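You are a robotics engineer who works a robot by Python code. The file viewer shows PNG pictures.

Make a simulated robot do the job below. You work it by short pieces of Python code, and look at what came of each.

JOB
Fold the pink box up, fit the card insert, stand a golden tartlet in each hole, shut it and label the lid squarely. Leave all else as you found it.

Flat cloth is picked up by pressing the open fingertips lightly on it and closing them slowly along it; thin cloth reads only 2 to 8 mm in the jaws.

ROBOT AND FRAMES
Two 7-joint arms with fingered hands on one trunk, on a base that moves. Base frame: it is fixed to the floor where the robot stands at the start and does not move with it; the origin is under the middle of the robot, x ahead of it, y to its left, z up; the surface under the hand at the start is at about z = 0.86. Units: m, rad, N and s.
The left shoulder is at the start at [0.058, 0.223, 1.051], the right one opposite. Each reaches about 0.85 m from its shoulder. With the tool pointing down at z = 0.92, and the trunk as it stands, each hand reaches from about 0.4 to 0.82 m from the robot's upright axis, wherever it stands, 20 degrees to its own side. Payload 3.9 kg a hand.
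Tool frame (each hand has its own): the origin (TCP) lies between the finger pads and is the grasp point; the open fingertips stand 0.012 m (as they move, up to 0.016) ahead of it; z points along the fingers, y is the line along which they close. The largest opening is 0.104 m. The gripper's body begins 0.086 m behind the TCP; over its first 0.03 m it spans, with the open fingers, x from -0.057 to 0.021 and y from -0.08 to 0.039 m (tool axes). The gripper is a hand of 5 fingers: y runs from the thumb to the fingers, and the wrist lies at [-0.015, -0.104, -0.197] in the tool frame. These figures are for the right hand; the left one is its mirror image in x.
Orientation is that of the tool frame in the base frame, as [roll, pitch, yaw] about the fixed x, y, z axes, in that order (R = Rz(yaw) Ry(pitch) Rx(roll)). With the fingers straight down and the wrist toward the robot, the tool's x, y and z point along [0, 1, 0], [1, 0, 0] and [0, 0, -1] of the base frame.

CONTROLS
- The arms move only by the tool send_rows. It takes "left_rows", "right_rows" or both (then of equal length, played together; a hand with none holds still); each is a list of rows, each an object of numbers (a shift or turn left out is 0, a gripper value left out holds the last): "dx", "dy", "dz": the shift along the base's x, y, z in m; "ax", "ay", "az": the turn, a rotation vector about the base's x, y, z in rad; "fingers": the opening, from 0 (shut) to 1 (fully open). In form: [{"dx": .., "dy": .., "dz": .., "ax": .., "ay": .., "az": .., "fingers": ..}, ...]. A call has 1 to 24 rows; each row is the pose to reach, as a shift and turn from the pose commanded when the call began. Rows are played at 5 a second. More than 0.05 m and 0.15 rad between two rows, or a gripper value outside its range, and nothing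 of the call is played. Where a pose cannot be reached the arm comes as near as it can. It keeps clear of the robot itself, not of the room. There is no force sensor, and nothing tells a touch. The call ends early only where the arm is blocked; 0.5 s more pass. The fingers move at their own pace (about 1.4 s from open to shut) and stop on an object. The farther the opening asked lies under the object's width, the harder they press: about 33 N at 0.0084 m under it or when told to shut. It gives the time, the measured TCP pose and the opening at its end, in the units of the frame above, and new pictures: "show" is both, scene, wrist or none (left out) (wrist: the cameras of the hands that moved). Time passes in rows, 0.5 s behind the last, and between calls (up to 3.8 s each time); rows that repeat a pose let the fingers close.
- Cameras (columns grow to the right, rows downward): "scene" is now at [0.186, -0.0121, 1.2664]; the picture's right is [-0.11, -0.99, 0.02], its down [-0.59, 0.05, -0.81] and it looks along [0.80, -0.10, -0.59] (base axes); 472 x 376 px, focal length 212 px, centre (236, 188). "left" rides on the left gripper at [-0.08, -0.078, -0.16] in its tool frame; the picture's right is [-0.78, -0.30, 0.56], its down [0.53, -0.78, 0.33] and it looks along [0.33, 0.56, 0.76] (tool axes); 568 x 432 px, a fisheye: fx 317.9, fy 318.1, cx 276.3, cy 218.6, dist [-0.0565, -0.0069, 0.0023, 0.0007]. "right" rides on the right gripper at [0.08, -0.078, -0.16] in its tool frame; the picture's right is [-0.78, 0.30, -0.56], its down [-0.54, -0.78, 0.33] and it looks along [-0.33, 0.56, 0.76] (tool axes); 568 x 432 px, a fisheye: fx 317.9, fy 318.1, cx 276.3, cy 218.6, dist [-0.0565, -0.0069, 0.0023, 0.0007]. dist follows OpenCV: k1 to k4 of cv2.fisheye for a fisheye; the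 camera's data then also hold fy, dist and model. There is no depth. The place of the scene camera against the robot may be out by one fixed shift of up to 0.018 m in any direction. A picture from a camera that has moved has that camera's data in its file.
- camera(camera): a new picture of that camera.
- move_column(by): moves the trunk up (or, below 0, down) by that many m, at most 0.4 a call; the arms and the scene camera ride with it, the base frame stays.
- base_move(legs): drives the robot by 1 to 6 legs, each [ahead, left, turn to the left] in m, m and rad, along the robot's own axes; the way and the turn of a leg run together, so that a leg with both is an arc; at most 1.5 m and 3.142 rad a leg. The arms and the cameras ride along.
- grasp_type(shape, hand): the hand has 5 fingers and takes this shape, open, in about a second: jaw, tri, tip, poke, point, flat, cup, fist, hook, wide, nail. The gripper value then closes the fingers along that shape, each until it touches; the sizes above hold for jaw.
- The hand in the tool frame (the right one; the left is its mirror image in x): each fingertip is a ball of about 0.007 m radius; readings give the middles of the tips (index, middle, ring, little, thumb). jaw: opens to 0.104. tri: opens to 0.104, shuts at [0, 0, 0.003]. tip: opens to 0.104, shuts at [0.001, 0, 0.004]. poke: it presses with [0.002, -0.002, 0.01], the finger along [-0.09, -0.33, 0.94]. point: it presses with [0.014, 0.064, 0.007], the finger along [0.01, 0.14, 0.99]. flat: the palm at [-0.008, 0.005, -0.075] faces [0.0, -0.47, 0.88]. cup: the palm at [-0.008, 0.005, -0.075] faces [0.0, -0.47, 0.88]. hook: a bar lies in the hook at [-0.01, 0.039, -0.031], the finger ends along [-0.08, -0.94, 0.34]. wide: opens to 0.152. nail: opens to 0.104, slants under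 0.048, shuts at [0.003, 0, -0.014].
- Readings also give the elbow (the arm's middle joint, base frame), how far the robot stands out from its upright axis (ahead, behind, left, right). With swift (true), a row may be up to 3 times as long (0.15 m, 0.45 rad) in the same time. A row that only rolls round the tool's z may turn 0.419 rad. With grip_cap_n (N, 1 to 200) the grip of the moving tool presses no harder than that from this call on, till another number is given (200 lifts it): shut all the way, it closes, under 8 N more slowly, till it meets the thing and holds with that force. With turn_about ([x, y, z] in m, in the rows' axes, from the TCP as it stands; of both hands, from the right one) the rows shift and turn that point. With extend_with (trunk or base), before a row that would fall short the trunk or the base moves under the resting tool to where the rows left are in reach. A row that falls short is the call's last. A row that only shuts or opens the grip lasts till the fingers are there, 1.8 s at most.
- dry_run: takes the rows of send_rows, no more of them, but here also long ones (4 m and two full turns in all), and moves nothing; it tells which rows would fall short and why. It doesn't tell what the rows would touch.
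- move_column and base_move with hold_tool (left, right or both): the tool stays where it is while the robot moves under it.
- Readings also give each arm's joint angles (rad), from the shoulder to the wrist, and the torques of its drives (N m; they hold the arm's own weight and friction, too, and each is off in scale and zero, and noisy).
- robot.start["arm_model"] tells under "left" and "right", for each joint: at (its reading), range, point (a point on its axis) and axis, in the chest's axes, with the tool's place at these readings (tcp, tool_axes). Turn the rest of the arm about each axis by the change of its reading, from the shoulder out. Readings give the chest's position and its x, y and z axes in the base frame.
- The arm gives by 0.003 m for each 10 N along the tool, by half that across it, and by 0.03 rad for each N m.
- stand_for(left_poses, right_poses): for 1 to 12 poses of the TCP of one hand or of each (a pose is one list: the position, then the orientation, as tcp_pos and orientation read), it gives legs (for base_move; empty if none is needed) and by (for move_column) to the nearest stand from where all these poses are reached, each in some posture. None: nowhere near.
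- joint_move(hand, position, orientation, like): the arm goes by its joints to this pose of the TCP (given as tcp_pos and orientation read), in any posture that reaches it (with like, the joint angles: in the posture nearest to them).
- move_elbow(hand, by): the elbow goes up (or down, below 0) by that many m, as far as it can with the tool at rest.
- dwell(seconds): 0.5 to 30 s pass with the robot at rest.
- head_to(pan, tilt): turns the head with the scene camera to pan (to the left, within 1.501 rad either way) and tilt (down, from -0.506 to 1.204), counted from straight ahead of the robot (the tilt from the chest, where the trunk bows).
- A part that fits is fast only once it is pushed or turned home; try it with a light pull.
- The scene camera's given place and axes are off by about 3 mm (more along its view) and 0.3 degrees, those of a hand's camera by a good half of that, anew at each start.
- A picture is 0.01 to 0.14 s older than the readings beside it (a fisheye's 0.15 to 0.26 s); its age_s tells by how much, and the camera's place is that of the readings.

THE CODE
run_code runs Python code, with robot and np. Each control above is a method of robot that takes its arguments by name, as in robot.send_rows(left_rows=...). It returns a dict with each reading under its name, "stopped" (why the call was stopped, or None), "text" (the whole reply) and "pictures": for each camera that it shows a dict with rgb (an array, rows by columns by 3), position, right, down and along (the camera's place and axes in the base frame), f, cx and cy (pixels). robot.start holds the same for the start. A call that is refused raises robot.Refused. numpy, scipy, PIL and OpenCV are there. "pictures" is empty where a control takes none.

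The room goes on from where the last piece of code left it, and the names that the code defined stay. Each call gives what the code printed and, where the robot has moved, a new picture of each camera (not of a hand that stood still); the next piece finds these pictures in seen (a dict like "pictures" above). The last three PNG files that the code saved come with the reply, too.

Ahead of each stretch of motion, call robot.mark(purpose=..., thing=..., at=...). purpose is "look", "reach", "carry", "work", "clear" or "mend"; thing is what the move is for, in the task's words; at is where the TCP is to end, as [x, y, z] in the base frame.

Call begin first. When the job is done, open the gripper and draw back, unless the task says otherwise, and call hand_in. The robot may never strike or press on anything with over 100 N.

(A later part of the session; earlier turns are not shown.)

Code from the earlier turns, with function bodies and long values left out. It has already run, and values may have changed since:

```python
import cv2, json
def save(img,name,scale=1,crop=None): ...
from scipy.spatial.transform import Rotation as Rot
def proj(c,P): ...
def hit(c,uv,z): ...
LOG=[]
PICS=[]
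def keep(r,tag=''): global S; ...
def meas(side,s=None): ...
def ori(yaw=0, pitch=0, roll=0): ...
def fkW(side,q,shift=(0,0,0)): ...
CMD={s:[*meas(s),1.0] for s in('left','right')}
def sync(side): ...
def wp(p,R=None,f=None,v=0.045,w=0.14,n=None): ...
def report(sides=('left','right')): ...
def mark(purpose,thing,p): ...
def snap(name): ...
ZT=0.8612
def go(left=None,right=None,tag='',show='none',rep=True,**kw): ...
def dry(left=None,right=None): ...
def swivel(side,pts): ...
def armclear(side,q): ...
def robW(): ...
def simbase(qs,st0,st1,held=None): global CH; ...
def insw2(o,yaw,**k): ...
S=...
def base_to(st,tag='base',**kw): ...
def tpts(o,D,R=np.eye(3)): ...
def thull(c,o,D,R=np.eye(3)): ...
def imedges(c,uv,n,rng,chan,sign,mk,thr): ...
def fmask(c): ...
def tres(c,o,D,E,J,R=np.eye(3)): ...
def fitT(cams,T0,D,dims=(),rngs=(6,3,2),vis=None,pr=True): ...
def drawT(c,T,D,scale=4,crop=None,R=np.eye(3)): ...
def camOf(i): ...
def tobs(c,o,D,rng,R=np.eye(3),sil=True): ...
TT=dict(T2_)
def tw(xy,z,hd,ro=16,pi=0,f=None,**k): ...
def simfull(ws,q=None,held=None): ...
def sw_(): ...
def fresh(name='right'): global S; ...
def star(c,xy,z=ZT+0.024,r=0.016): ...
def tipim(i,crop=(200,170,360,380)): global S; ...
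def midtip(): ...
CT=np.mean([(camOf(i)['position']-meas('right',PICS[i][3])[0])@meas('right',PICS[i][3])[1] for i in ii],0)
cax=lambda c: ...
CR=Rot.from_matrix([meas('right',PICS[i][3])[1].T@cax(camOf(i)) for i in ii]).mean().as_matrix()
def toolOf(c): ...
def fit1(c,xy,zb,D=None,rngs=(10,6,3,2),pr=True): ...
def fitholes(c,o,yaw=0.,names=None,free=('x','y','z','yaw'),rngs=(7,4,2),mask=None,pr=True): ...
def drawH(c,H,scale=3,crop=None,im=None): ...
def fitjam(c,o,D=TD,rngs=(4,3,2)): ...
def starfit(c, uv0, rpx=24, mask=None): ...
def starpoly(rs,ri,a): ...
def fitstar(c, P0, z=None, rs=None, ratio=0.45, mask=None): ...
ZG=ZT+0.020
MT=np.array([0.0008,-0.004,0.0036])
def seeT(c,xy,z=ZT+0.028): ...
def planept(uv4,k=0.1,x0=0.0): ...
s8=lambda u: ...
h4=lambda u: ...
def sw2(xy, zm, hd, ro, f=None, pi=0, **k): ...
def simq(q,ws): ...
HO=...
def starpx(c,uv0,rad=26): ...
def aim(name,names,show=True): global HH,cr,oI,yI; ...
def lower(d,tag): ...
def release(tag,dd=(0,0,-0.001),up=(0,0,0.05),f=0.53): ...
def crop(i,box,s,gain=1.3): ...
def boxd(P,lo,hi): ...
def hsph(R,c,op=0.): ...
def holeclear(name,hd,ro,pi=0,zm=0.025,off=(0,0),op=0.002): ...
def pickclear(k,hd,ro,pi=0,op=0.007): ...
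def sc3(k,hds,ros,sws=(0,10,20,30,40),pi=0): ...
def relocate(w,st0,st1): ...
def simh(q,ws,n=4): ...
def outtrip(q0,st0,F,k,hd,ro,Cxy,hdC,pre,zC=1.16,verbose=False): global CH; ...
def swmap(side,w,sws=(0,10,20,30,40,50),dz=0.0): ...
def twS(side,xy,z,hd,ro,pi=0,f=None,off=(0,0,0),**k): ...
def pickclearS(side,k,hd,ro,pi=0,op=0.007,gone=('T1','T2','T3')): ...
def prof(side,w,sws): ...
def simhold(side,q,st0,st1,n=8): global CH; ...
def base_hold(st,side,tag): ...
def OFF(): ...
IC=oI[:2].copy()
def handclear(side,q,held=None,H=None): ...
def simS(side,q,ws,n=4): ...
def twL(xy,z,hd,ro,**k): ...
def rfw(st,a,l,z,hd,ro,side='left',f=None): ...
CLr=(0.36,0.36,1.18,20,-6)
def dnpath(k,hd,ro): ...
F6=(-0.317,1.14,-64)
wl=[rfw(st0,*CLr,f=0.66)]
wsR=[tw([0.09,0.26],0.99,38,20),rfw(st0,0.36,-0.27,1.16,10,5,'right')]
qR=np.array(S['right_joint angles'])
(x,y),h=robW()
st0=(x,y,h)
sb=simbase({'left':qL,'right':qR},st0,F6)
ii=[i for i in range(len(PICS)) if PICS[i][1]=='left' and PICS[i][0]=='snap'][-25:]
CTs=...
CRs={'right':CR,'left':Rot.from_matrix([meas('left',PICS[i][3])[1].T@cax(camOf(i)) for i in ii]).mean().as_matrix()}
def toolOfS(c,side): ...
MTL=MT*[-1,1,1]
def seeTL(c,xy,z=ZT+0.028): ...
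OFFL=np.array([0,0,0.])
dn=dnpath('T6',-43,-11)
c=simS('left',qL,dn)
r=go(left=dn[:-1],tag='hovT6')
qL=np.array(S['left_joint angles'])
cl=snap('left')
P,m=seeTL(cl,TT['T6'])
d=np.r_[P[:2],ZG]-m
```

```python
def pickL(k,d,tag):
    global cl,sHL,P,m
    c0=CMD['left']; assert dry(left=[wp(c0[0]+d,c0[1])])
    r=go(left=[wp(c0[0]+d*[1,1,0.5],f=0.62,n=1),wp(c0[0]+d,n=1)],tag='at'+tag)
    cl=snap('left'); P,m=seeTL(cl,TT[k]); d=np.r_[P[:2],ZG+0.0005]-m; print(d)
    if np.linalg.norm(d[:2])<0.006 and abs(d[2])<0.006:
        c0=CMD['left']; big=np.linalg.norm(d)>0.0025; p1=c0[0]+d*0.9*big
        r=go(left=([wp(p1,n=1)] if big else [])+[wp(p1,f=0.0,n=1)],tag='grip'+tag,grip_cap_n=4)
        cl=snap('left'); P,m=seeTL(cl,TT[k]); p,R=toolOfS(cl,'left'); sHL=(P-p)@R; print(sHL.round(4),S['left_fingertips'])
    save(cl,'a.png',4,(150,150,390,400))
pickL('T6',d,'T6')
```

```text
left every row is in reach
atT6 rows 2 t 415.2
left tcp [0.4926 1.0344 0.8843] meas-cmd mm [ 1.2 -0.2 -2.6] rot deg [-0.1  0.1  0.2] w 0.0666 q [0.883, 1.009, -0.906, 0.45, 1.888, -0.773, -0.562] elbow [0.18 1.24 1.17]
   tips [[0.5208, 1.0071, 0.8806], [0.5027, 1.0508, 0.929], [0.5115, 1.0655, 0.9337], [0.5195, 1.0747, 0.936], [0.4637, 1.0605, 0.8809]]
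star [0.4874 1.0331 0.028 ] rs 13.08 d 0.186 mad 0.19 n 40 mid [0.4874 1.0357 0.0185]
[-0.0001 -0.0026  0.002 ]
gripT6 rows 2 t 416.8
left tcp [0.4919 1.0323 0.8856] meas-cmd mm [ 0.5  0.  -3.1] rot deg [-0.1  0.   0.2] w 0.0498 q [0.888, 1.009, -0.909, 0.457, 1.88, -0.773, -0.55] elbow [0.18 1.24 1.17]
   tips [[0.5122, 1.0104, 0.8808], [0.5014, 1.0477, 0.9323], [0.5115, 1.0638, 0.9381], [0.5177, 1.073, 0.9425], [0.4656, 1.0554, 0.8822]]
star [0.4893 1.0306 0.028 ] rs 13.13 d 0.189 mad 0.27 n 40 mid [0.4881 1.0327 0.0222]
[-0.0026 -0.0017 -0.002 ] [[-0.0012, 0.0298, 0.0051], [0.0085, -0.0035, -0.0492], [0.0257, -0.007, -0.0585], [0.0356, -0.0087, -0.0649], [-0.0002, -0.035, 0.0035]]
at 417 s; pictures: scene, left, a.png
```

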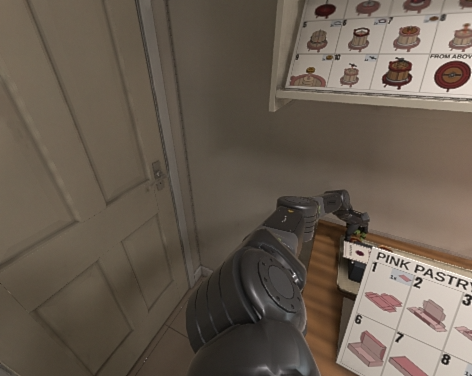

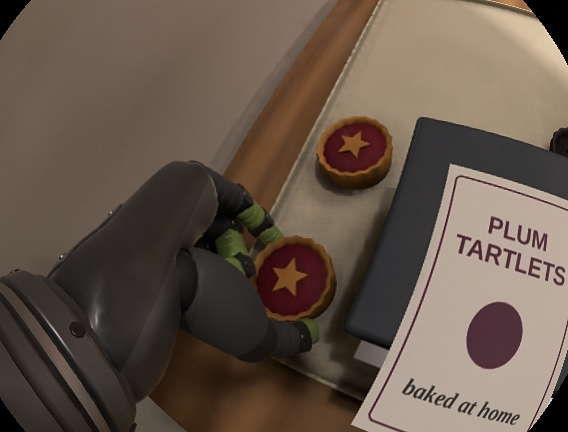

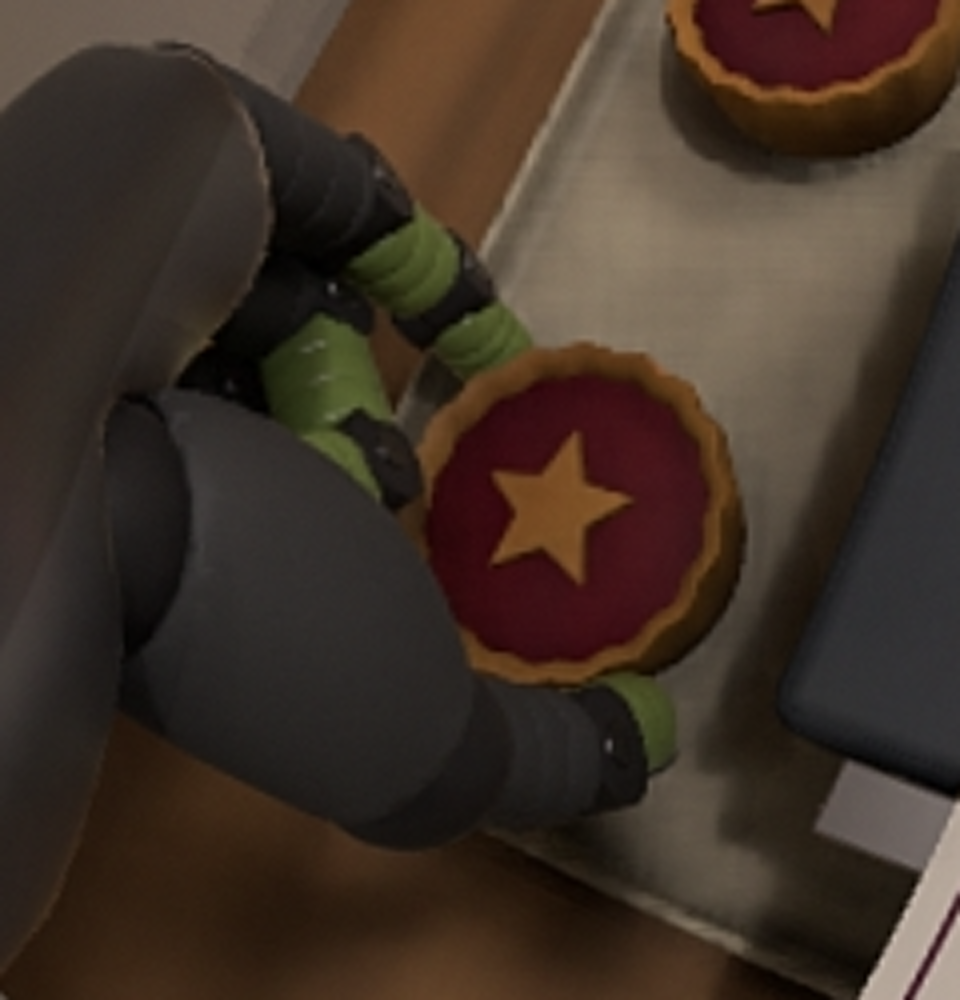

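```python
(x,y),h=robW(); st0=(x,y,h); qL=np.array(S['left_joint angles']); qR=np.array(S['right_joint angles']); c0=CMD['left']
PL=(-0.385,0.18,-6)
up=[wp(c0[0]+[-0.001,0,0.06],c0[1],n=2),twL([0.44,1.03],1.0,-43,-11),twL([0.345,1.02],1.078,-43,-8),twL([0.275,1.01],1.178,-42,-6),rfw(st0,0.36,0.36,1.19,18,-8)]
u=simS('left',qL,up); print(u[0].round(1),u[1:]); sb=simbase({'left':u[0],'right':qR},st0,PL); print(sb); assert dry(left=up) and min(u[1].values())>0.024
mark('carry','golden tartlet',np.r_[HO['BR'],ZT+0.028])
r=go(left=up,tag='upT6'); qL=np.array(S['left_joint angles']); assert S['left_width']>0.044
sb=simbase({'left':qL,'right':qR},st0,PL); print(sb); assert min(v for k,v in sb.items() if k!='Xmax')>0.025
r=base_to((PL[0],PL[1],PL[2]+1.5),'toPL'); print(S['t'],r['stopped']); report(['left'])
```

```text
[ 1.2  1.5 -0.8  2.3  1.4 -1.5  1.1] ({'card': 0.042, 'cab': 0.033, 'wall': 0.04}, 0.25, 0.0, -0.78, -14)
{'larmcard': 0.132, 'lhandcard': 0.049, 'lhandcab': 0.143, 'Xmax': np.float64(-0.333)}
left every row is in reach
upT6 rows 13 t 420.5
left tcp [0.162  1.0011 1.1929] meas-cmd mm [-0.2  1.1 -0.6] rot deg [-0.4  0.  -0. ] w 0.0476 q [1.175, 1.555, -0.733, 2.272, 1.36, -1.466, 1.065] elbow [0.16 1.38 1.28]
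   tips [[0.184, 0.9806, 1.1887], [0.1705, 1.0167, 1.2454], [0.1794, 1.03, 1.2512], [0.187, 1.0396, 1.2538], [0.1365, 1.0233, 1.1902]]
{'larmcard': 0.132, 'lhandcard': 0.05, 'lhandcab': 0.145, 'Xmax': np.float64(-0.333)}
robot [-0.3839  0.198 ] -4.126313877805993
425.8 None
left tcp [0.0074 0.5265 1.1934] meas-cmd mm [-1.   0.4 -0.6] rot deg [-0.2 -0.3 -0. ] w 0.0475 q [1.173, 1.557, -0.735, 2.272, 1.36, -1.464, 1.065] elbow [-0.31  0.74  1.28]
   tips [[0.0367, 0.5334, 1.1892], [-0.0008, 0.5423, 1.2459], [-0.0069, 0.5571, 1.2517], [-0.0107, 0.5687, 1.2542], [-0.0252, 0.5175, 1.1907]]
at 426 s; pictures: scene, right, left
```

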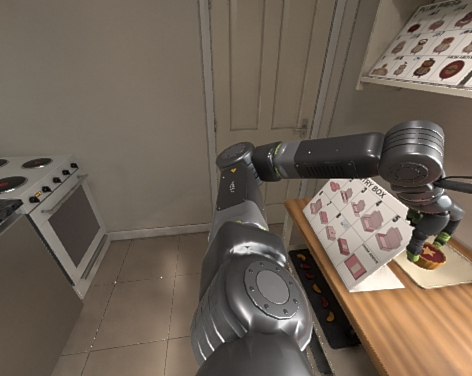

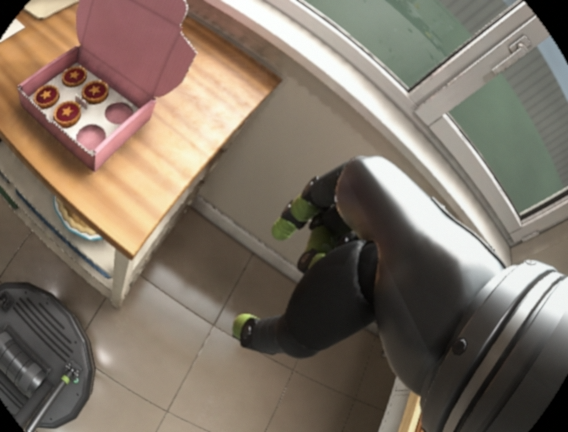

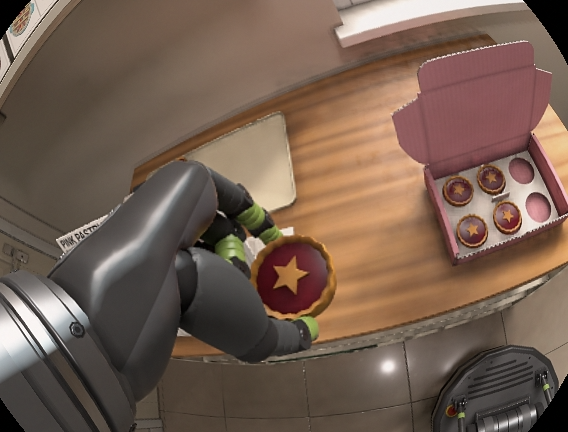

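```python
cl=snap('left'); cr=snap('right'); no=np.zeros((432,568),bool)
oI,yI,HH=fitholes(cl,np.r_[IC,ZT+0.0115],0.2,names=('FR','BR'),free=('x','y'),rngs=(8,4,2),mask=no)
oIr,_,_=fitholes(cr,np.r_[IC,ZT+0.0115],0.2,names=('FR','BR'),free=('x','y'),rngs=(8,4,2),mask=no)
for n in('FL','FM','BL','BM'):
    P,r_,m_,_=fitstar(cl,HH[n]+[0,0,0.013],z=HH[n][2]+0.013); print(n,((P-HH[n])*1000).round(1))
IC=oI[:2].copy(); HO={k:v[:2] for k,v in HH.items()}
def swL(xy,zm,hd,ro,pi=0,f=None,**k):
    R=ori(hd,pi,ro); p=np.r_[np.array(xy[:2])-(R@sHL)[:2],zm-(R@MTL)[2]]; return wp(p+OFFL,R,f,**k)
sHL=np.array([-0.0022,-0.003,-0.003])
print([(hd,ro,pi,holeclear('BL',-hd,-ro,pi)) for hd in(38,41) for ro in(-11,-15) for pi in(0,)])
ws=[twL([0.10,0.29],1.02,25,-11),twL([0.145,0.21],0.96,38,-13),swL(HO['BR']+[-0.004,0.002],ZT+0.078,40,-14),swL(HO['BR']+[-0.002,0.001],ZT+0.055,40,-14),swL(HO['BR'],ZT+0.025,40,-14)]
c=simS('left',np.array(S['left_joint angles']),ws); print(c[0].round(1),c[1:]); dry(left=ws)
```

```text
insert [0.1445 0.2616 0.0115] yaw 0.2 {'FR': 48, 'BR': 48} mad 0.42
insert [0.1457 0.2595 0.0115] yaw 0.2 {'FR': 39, 'BR': 48} mad 1.61
FL [ 1.   2.1 13. ]
FM [ 2.6  2.3 13. ]
BL [-4.6 -0.8 13. ]
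BM [-3.1  5.6 13. ]
[(38, -11, 0, {'L': (0.0052, 10), 'B': (0.0002, 3)}), (38, -15, 0, {'L': (0.0066, 9), 'B': (0.0013, 2)}), (41, -11, 0, {'L': (0.0034, 10), 'B': (0.0018, 3)}), (41, -15, 0, {'L': (0.0047, 9), 'B': (0.0029, 2)})]
[ 1.   0.2 -1.4  1.3  0.3 -1.5  2. ] ({'lid': 0.003}, 0.2, 0.0, -1.49, -23)
left every row is in reach
at 426 s; pictures: scene
```

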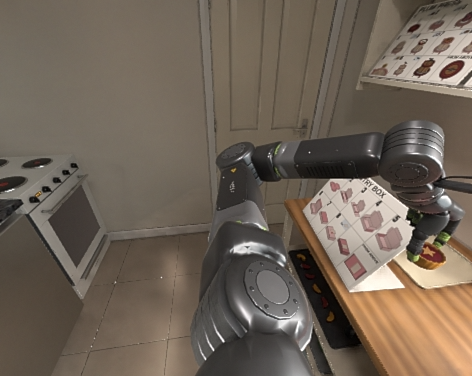

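```python
ws=[twL([0.10,0.29],1.02,25,-11),twL([0.145,0.21],0.96,38,-13),swL(HO['BR']+[-0.006,0.002],ZT+0.078,42,-14),swL(HO['BR']+[-0.004,0.001],ZT+0.058,42,-14)]
r=go(left=ws,tag='hovBR')
HML=np.zeros((432,568),np.uint8); cv2.fillPoly(HML,[np.array([(0,432),(0,265),(50,270),(100,210),(165,158),(200,157),(248,178),(285,222),(305,233),(330,248),(342,280),(334,308),(324,322),(323,345),(310,357),(275,365),(240,368),(180,332),(165,375),(140,432)])],1); HML=HML>0
def aimL(name,names,free=('x','y','z'),yaw=0.2,show=True):
    global oI,yI,HH,cl
    cl=snap('left'); oI,yI,HH=fitholes(cl,np.r_[IC,ZT+0.0115],yaw,names=names,rngs=(9,5,3,2),mask=HML,free=free)
    p,R=toolOfS(cl,'left'); uv=starpx(cl,proj(cl,p+R@sHL)); Ps=hit(cl,uv,(p+R@sHL)[2]); m=p+R@MTL
    print('star px',uv.round(1),'in hand',((Ps-p)@R).round(4),'to hole',(HH[name]-Ps).round(4),'mid',(m-[0,0,ZT]).round(4),'above card %.4f'%(m[2]-oI[2]))
    if show: save(np.hstack([drawH(cl,{},3,(150,110,440,432)),drawH(cl,HH,3,(150,110,440,432))]),'a.png')
    return np.r_[(HH[name]-Ps)[:2],oI[2]+0.013-m[2]]
d=aimL('BR',('FR','BR')); print(d)
```

```text
hovBR rows 12 t 428.9
left tcp [0.1799 0.1929 0.92  ] meas-cmd mm [ 0.1 -1.3 -2.5] rot deg [ 0.  -0.2 -0.2] w 0.0471 q [0.998, 0.202, -1.269, 1.393, 0.3, -1.614, 1.939] elbow [-0.08  0.44  1.1 ]
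   tips [[0.2028, 0.2124, 0.9158], [0.1618, 0.2069, 0.9705], [0.1492, 0.2175, 0.9747], [0.1403, 0.2262, 0.976], [0.1554, 0.1696, 0.9175]]
insert [0.1461 0.2601 0.0135] yaw 0.2 {'FR': 33, 'BR': 16} mad 0.11
star px [289.3 275. ] in hand [-0.0041 -0.0014 -0.0025] to hole [ 0.0025 -0.0002 -0.0494] mid [0.1786 0.1885 0.0561] above card 0.0426
[ 0.0025 -0.0002 -0.0296]
at 429 s; pictures: scene, right, left, a.png
```

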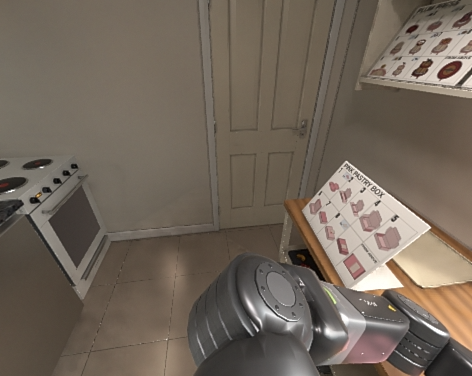

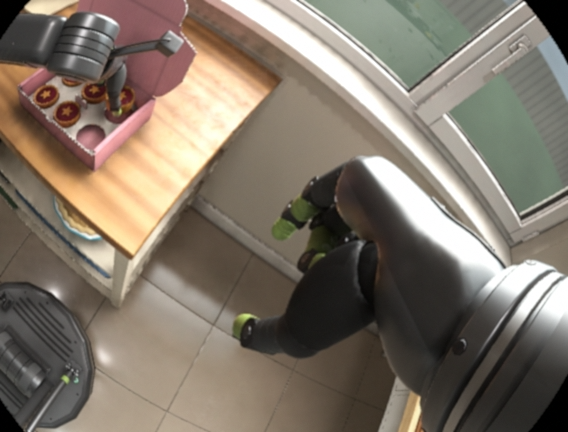

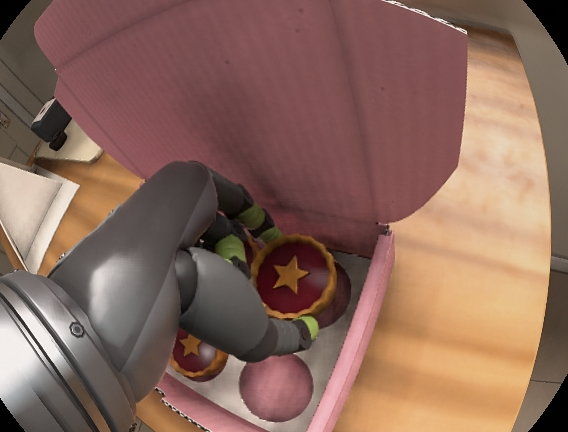

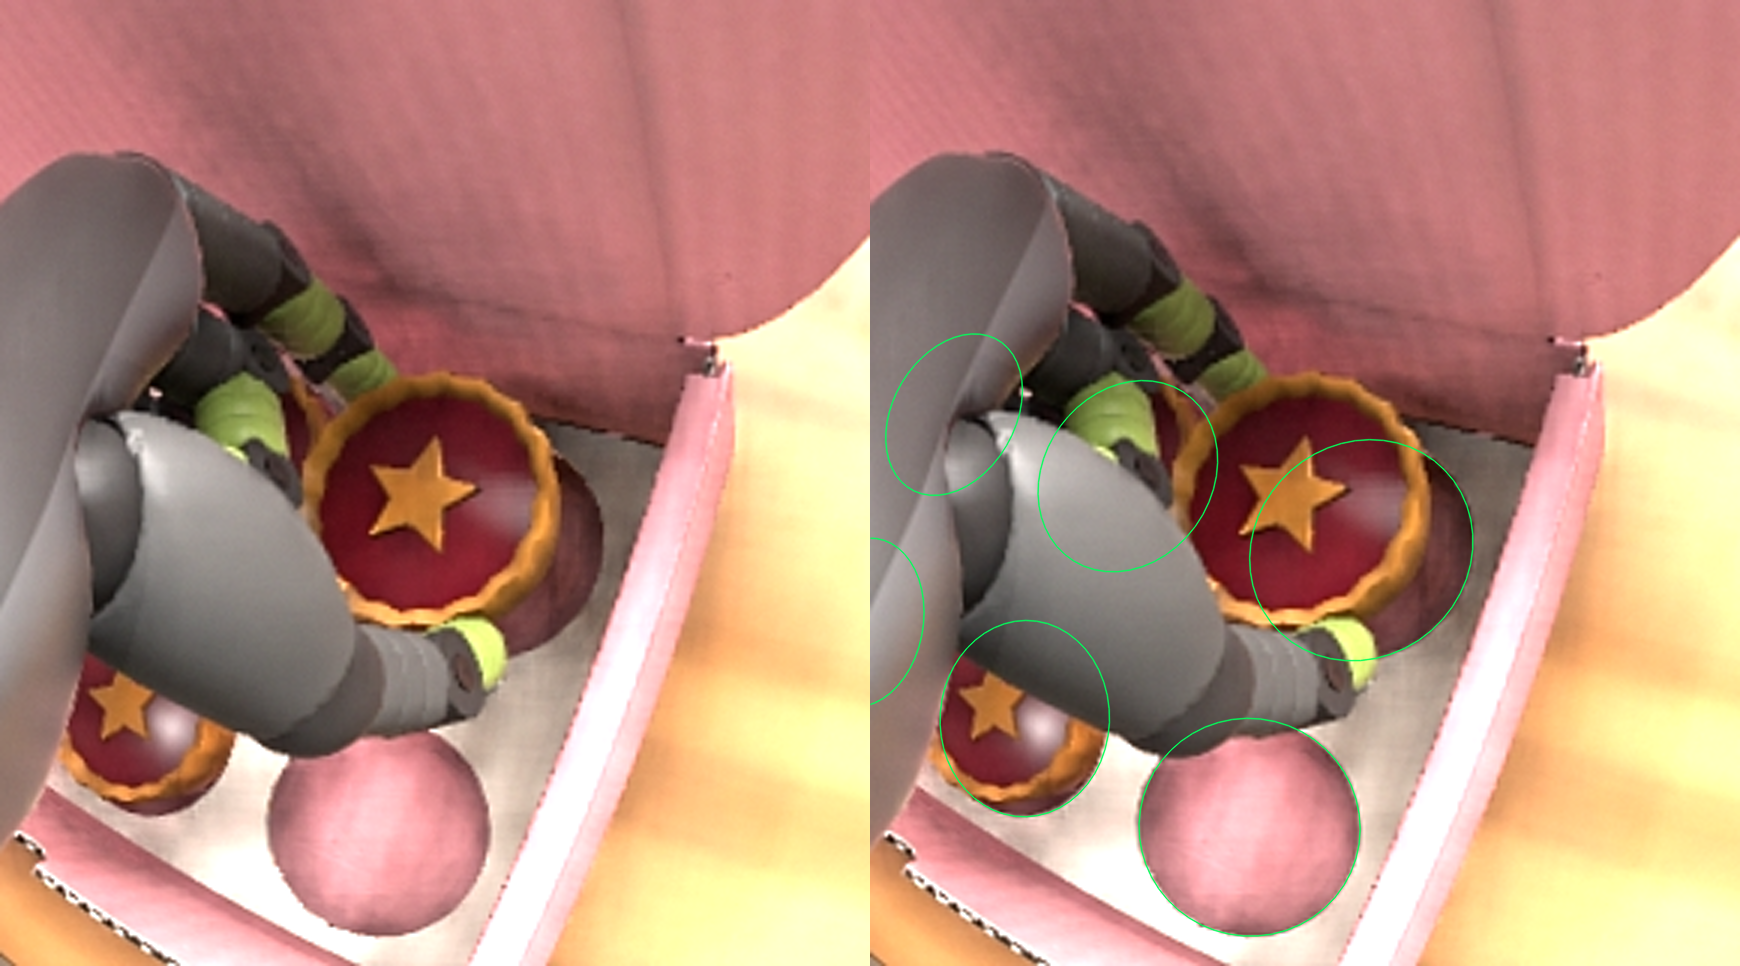

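```python
IC=oI[:2].copy(); c0=CMD['left']; d=np.array([0.002,-0.0002,-0.0298])
r=go(left=[wp(c0[0]+d*[1,1,0.4],n=1),wp(c0[0]+d,n=2)],tag='inBR'); print(S['left_joint torques'],LOG[-2][1]['left_joint torques'])
d=aimL('BR',('FR','BR'),free=('x','y','z')); print(d)
```

```text
inBR rows 3 t 430.7
left tcp [0.1793 0.1931 0.8927] meas-cmd mm [-2.4 -0.9  0. ] rot deg [ 0.1 -0.2  0.1] w 0.0471 q [0.958, 0.192, -1.279, 1.34, 0.264, -1.559, 1.955] elbow [-0.08  0.44  1.09]
   tips [[0.2022, 0.2127, 0.8886], [0.1612, 0.2069, 0.9433], [0.1485, 0.2175, 0.9474], [0.1396, 0.2261, 0.9487], [0.155, 0.1696, 0.8902]]
[16.63, -0.4, 5.58, 3.83, -0.79, -0.1, -0.05] [17.08, -0.86, 5.89, 3.29, -0.81, -0.03, 0.0]
insert [0.145  0.2613 0.014 ] yaw 0.2 {'FR': 34, 'BR': 11} mad 0.24
star px [289.3 275.2] in hand [-0.0041 -0.0015 -0.0025] to hole [ 0.0018 -0.0005 -0.0199] mid [0.1783 0.1901 0.0272] above card 0.0132
[ 0.0018 -0.0005 -0.0002]
at 431 s; pictures: scene, left, a.png
```

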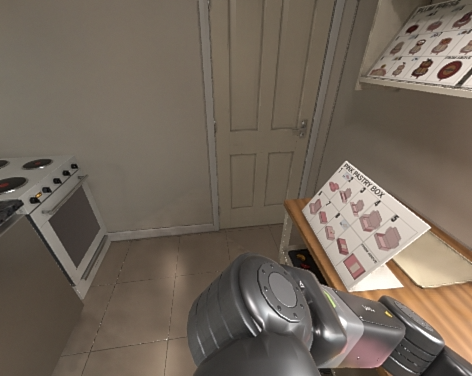

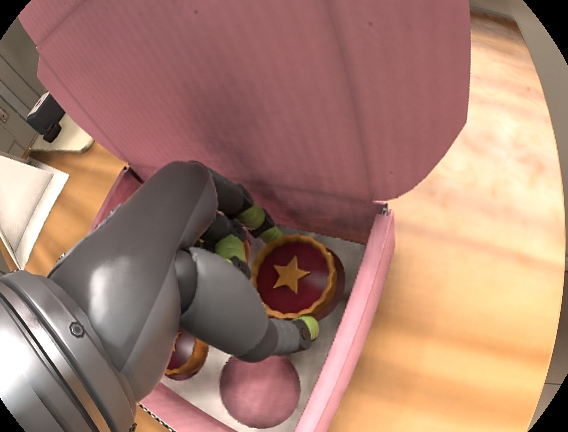

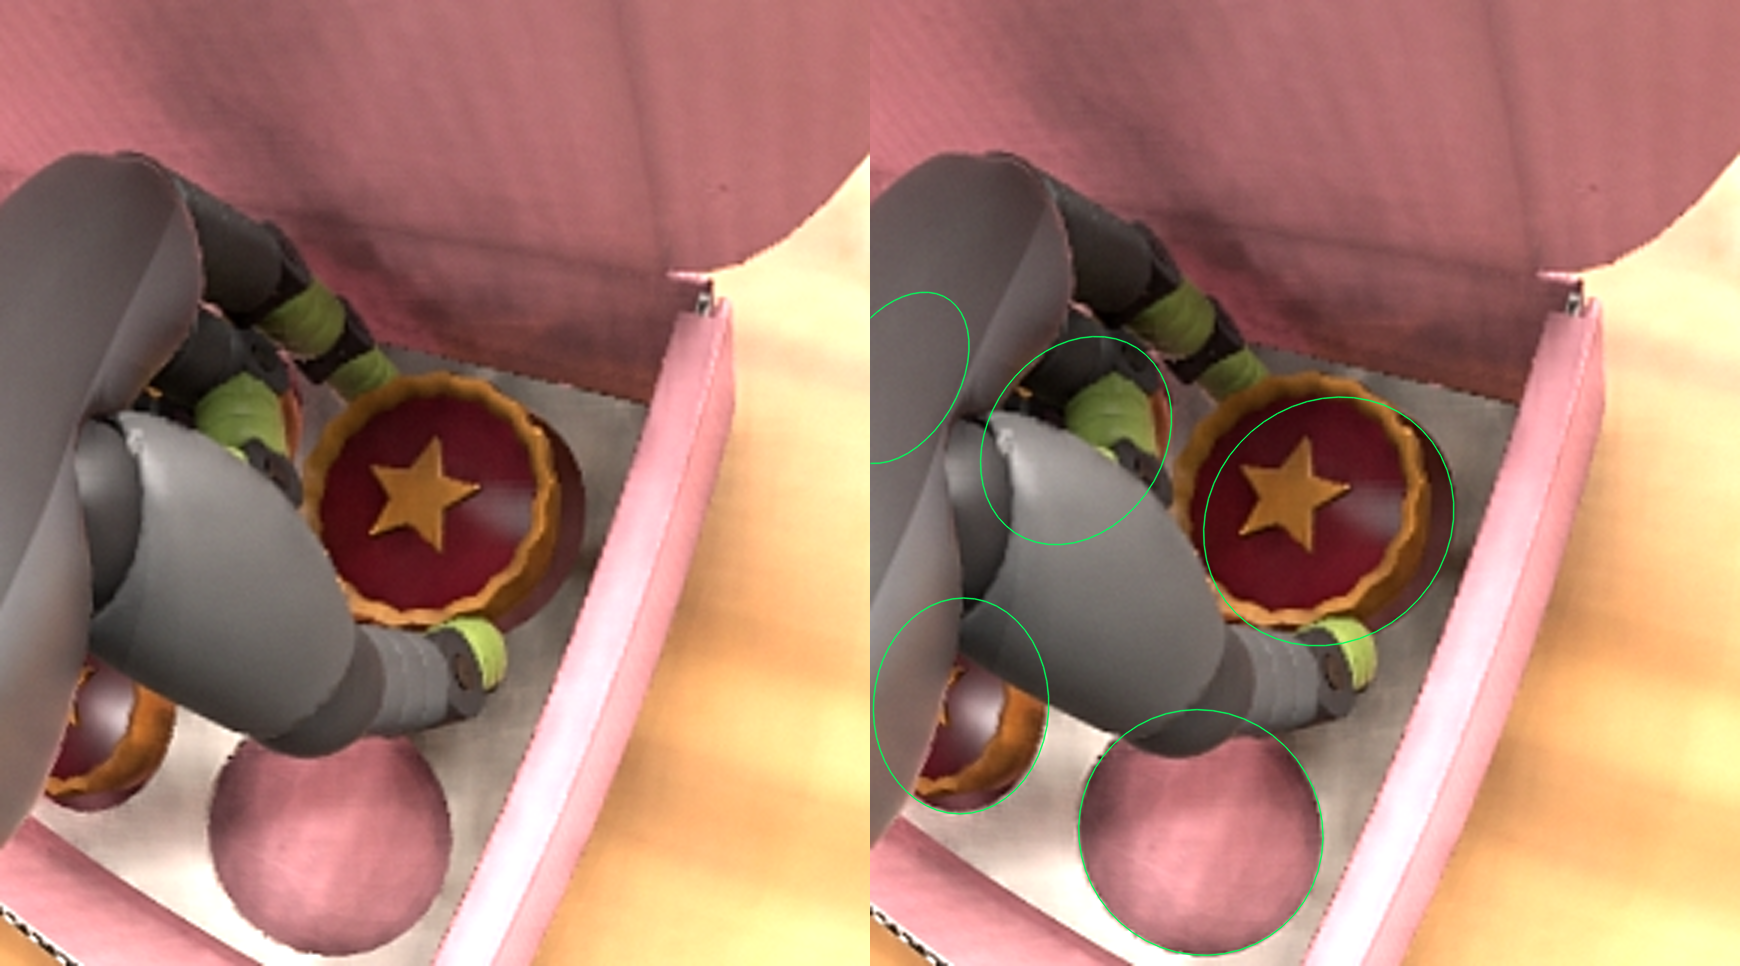

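```python
p1=CMD['left'][0]+[0.001,-0.001,-0.0028]
mark('clear','golden tartlet',p1+[-0.006,0,0.05])
r=go(left=[wp(p1,n=1),wp(p1,f=0.515,n=1),wp(p1+[-0.001,0,0.012],n=1),wp(p1+[-0.008,0,0.052],n=1)],tag='relBR')
cl=snap('left'); save(cl,'a.png',3,(120,110,440,432)); cr=snap('right'); save(cr,'b.png',5,(0,30,200,190))
```

```text
relBR rows 4 t 432.4
left tcp [0.1741 0.1916 0.9377] meas-cmd mm [-0.6 -1.4 -4.2] rot deg [ 0.1 -0.2  0.1] w 0.0555 q [1.014, 0.209, -1.255, 1.445, 0.314, -1.672, 1.941] elbow [-0.07  0.44  1.11]
   tips [[0.1997, 0.2136, 0.9341], [0.1571, 0.204, 0.9817], [0.1438, 0.2162, 0.9876], [0.1336, 0.2233, 0.9916], [0.1484, 0.1681, 0.9344]]
at 432 s; pictures: scene, left, a.png, b.png
```

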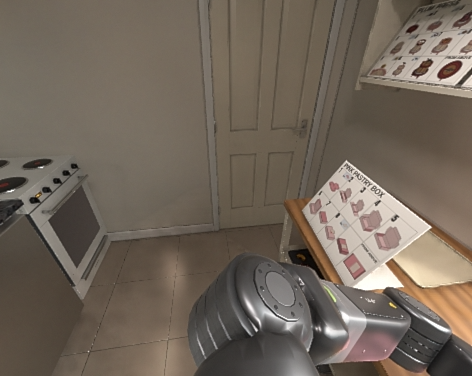

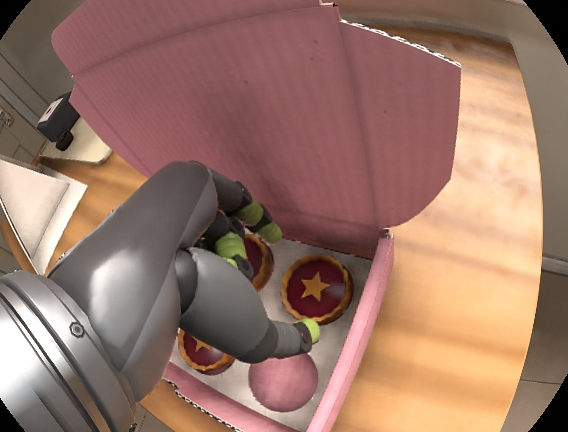

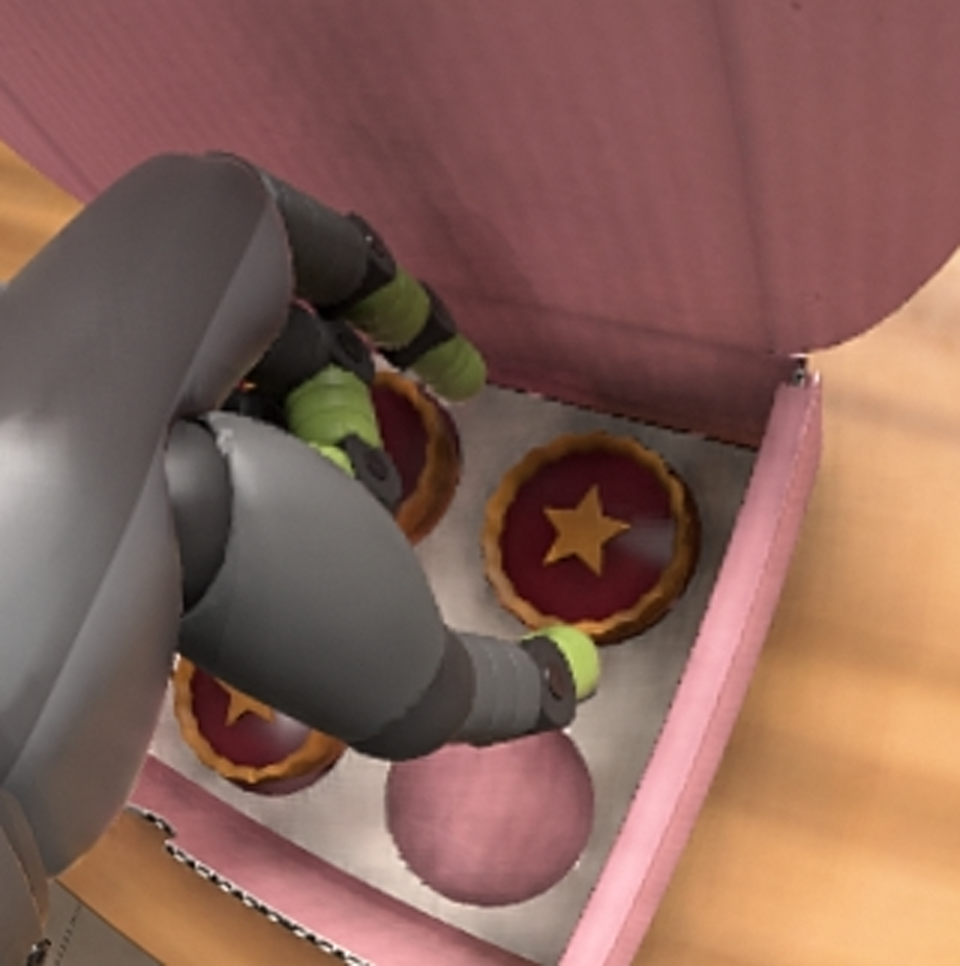

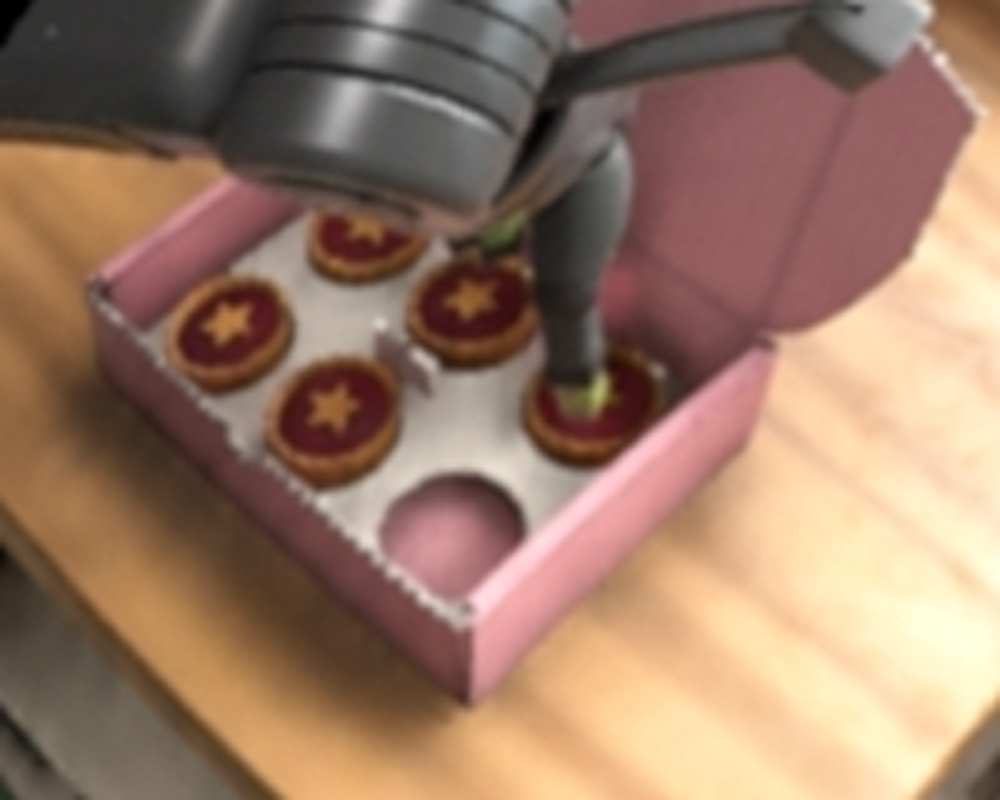

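```python
(x,y),h=robW(); st0=(x,y,h); qL=np.array(S['left_joint angles']); F5=(-0.32,1.10,-69)
up=[twL([0.135,0.22],0.975,36,-13,f=0.55),twL([0.09,0.32],1.05,25,-10),rfw(st0,0.36,0.36,1.18,20,-6,f=0.64)]
u=simS('left',qL,up); print(u[0].round(1),u[1:]); sb=simbase({'left':u[0],'right':qR},st0,F5); print(sb); assert dry(left=up)
mark('reach','golden tartlet',np.r_[TT['T5'],ZG])
r=go(left=up,tag='upL5'); qL=np.array(S['left_joint angles'])
sb=simbase({'left':qL,'right':qR},st0,F5); print(sb); assert min(v for k,v in sb.items() if k!='Xmax')>0.025 and sb['Xmax']<-0.315
r=base_to(F5,'toF5'); print(S['t'],r['stopped']); report(['left']); qL=np.array(S['left_joint angles'])
for hd,ro in((-50,-9),(-48,-8),(-52,-11)):
    dn=dnpath('T5',hd,ro); c=simS('left',qL,dn); print(hd,ro,pickclearS('left','T5',hd,ro,gone=('T1','T2','T3','T4','T6')),c[0].round(2),c[1:]); dry(left=dn)
```

```text
[ 1.4  1.6 -1.   2.3  1.3 -1.5  1.1] ({'lid': 0.028}, 0.2, 0.0, -1.48, -12)
{'larmcard': 0.122, 'larmcab': 0.104, 'lhandcard': 0.04, 'Xmax': np.float64(-0.32)}
left every row is in reach
upL5 rows 11 t 435.9
left tcp [0.0011 0.533  1.1792] meas-cmd mm [-4.3  0.5 -4.3] rot deg [-0.  -0.2 -0.1] w 0.0695 q [1.086, 1.578, -0.693, 2.307, 1.309, -1.466, 1.103] elbow [-0.31  0.74  1.29]
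   tips [[0.0404, 0.5433, 1.1758], [-0.0068, 0.5457, 1.2256], [-0.0132, 0.5606, 1.2319], [-0.0189, 0.5721, 1.2368], [-0.0383, 0.5208, 1.1761]]
{'larmcard': 0.121, 'larmcab': 0.106, 'lhandcard': 0.041, 'Xmax': np.float64(-0.32)}
robot [-0.3484  1.1054] -67.2662629012227
441.1 None
left tcp [0.1298 0.9095 1.1801] meas-cmd mm [-1.5  4.  -4.3] rot deg [-0.2 -0.  -0.1] w 0.0695 q [1.086, 1.578, -0.693, 2.307, 1.307, -1.466, 1.103] elbow [0.17 1.29 1.28]
   tips [[0.1567, 0.879, 1.1768], [0.1374, 0.9222, 1.2266], [0.1479, 0.9347, 1.2328], [0.1556, 0.945, 1.2378], [0.1012, 0.9392, 1.1769]]
-50 -9 0.0098 [ 0.92  0.98 -0.84  0.28  1.87 -0.83 -0.72] ({'card': -0.004, 'cab': 0.035, 'wall': 0.043}, 0.16, 0.012, -0.73, 162)
left left hand would fall short: row 5 (row 5: joint 4 at its end (1 is at the shoulder); short by 0.018 m and 0.0 rad; the last pose is in reach with the trunk moved by -0.05 m; with extend_with the robot looks for a place from which the rows are in reach)
-48 -8 0.0078 [ 1.01  0.94 -1.09  0.17  2.08 -0.8  -0.76] ({'card': -0.014, 'cab': 0.035, 'wall': 0.044}, 0.13, 0.003, -0.72, 1)
left every row is in reach
-52 -11 0.0126 [ 0.87  0.94 -0.44  0.28  1.56 -0.94 -0.76] ({'card': -0.008, 'cab': 0.035, 'wall': 0.042}, 0.13, 0.023, -0.73, 141)
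left left hand would fall short: row 5 (row 5: the arm is stretched; short by 0.049 m and 0.0 rad; the last pose is in reach with the trunk moved by -0.05 m; with extend_with the robot looks for a place from which the rows are in reach)
at 441 s; pictures: scene, right, left
```

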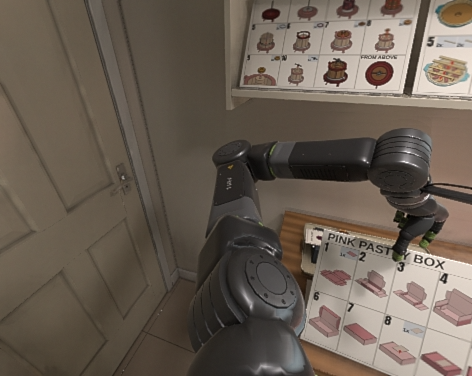

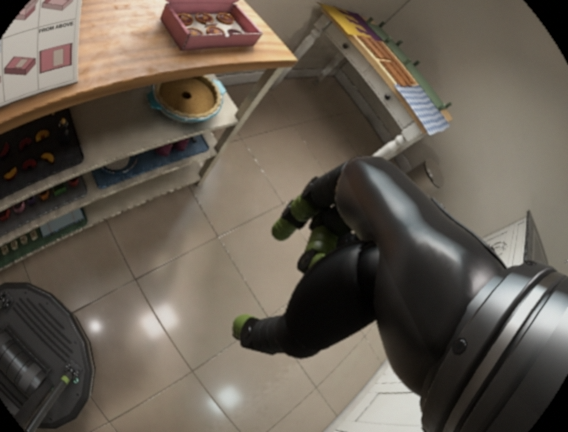

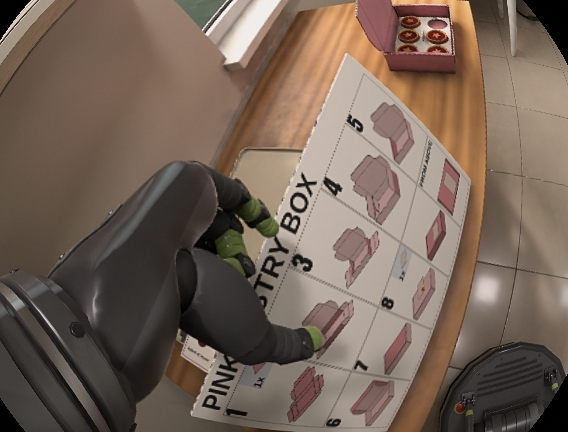

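```python
r=base_to((-0.314,1.11,-68),'toF5b'); print(S['t'],r['stopped']); qL=np.array(S['left_joint angles'])
dn=dnpath('T5',-50,-9); dn[3]=twL(TT['T5']+[0.003,0],ZG+0.045,-50,-9); c=simS('left',qL,dn); print(c[0].round(2),c[1:])
if dry(left=dn) and min(c[1].values())>0.022:
    r=go(left=dn[:-1],tag='hovT5'); qL=np.array(S['left_joint angles']); print(armclear('left',qL)[0],swivel('left',fkW('left',qL)[2]))
    cl=snap('left'); P,m=seeTL(cl,TT['T5']); d=np.r_[P[:2],ZG+0.001]-m; print(d); save(cl,'a.png',2)
```

```text
robot [-0.3107  1.1049] -68.35488271197127
442.6 None
[ 0.89  1.2  -1.27  0.71  2.14 -0.61 -0.48] ({'card': 0.03, 'cab': 0.035, 'wall': 0.04}, 0.23, 0.0, -0.61, 14)
left every row is in reach
hovT5 rows 14 t 446.5
left tcp [0.4872 0.9327 0.9251] meas-cmd mm [-3.4  5.9 -4.5] rot deg [-0.  -0.2  0. ] w 0.0695 q [0.965, 1.304, -1.314, 0.855, 2.068, -0.628, -0.37] elbow [0.22 1.21 1.22]
   tips [[0.5126, 0.901, 0.9217], [0.4971, 0.9466, 0.9708], [0.5084, 0.9587, 0.9762], [0.5166, 0.9688, 0.9806], [0.4597, 0.9635, 0.9221]]
{'card': 0.095, 'cab': 0.113, 'wall': 0.068, 'lid': 0.541} 14.034228422504112
star [0.4874 0.9308 0.028 ] rs 13.04 d 0.226 mad 0.15 n 40 mid [0.4827 0.9357 0.0608]
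[ 0.0047 -0.005  -0.0398]
at 447 s; pictures: scene, right, left, a.png
```

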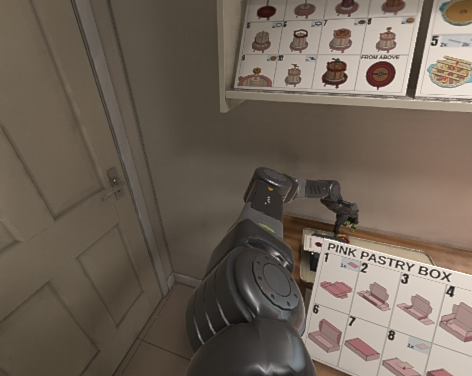

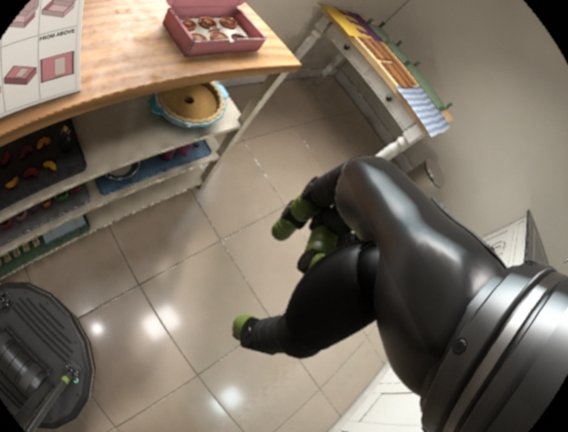

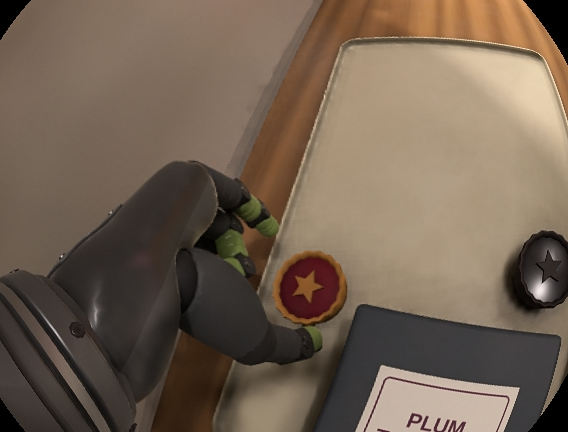

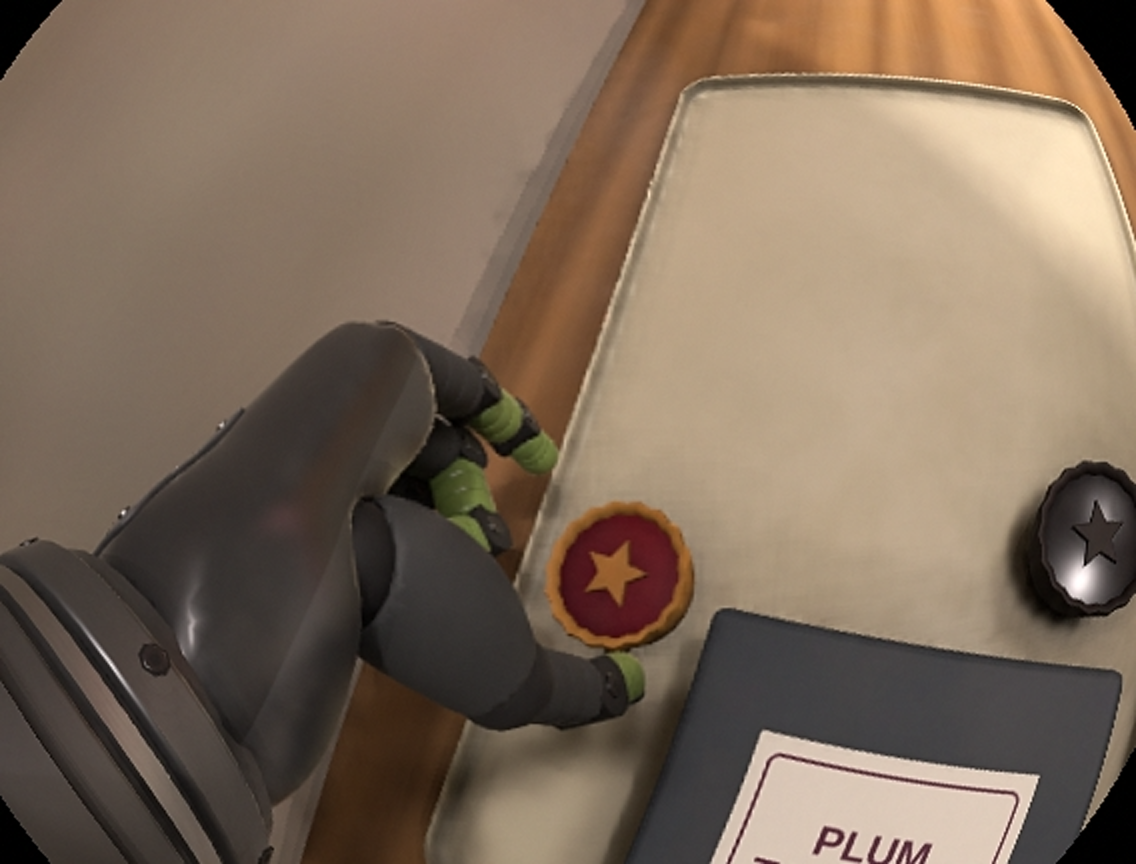

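```python
TT['T5']=P[:2].copy(); pickL('T5',d+[-0.0015,0.001,0],'T5'); print(armclear('left',np.array(S['left_joint angles']))[0])
```

```text
left every row is in reach
atT5 rows 2 t 447.4
left tcp [0.4915 0.9267 0.8862] meas-cmd mm [-2.3  3.9 -3.6] rot deg [-0.2 -0.2  0. ] w 0.0665 q [0.885, 1.189, -1.253, 0.682, 2.157, -0.62, -0.515] elbow [0.22 1.18 1.19]
   tips [[0.5164, 0.8966, 0.8819], [0.5006, 0.9399, 0.9309], [0.5121, 0.954, 0.9378], [0.5211, 0.9629, 0.9418], [0.4654, 0.9569, 0.8834]]
star [0.4873 0.929  0.028 ] rs 12.75 d 0.186 mad 0.21 n 40 mid [0.4877 0.9295 0.0191]
[-0.0004 -0.0006  0.0014]
gripT5 rows 1 t 449.0
left tcp [0.4917 0.9269 0.8861] meas-cmd mm [-2.1  4.  -3.7] rot deg [-0.1 -0.3  0. ] w 0.0481 q [0.885, 1.19, -1.255, 0.684, 2.155, -0.618, -0.513] elbow [0.22 1.18 1.19]
   tips [[0.512, 0.903, 0.8823], [0.5014, 0.941, 0.9347], [0.5124, 0.9543, 0.9398], [0.5219, 0.9632, 0.944], [0.4704, 0.9515, 0.8831]]
star [0.4888 0.9265 0.028 ] rs 12.95 d 0.187 mad 0.15 n 40 mid [0.4878 0.9296 0.0191]
[-0.0034 -0.0009 -0.005 ] [[0.0008, 0.0313, 0.0039], [0.0088, -0.0043, -0.0506], [0.0248, -0.0074, -0.0583], [0.037, -0.0081, -0.0644], [0.0, -0.0326, 0.0029]]
{'card': 0.062, 'cab': 0.139, 'wall': 0.064, 'lid': 0.537}
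at 449 s; pictures: scene, left, a.png
```

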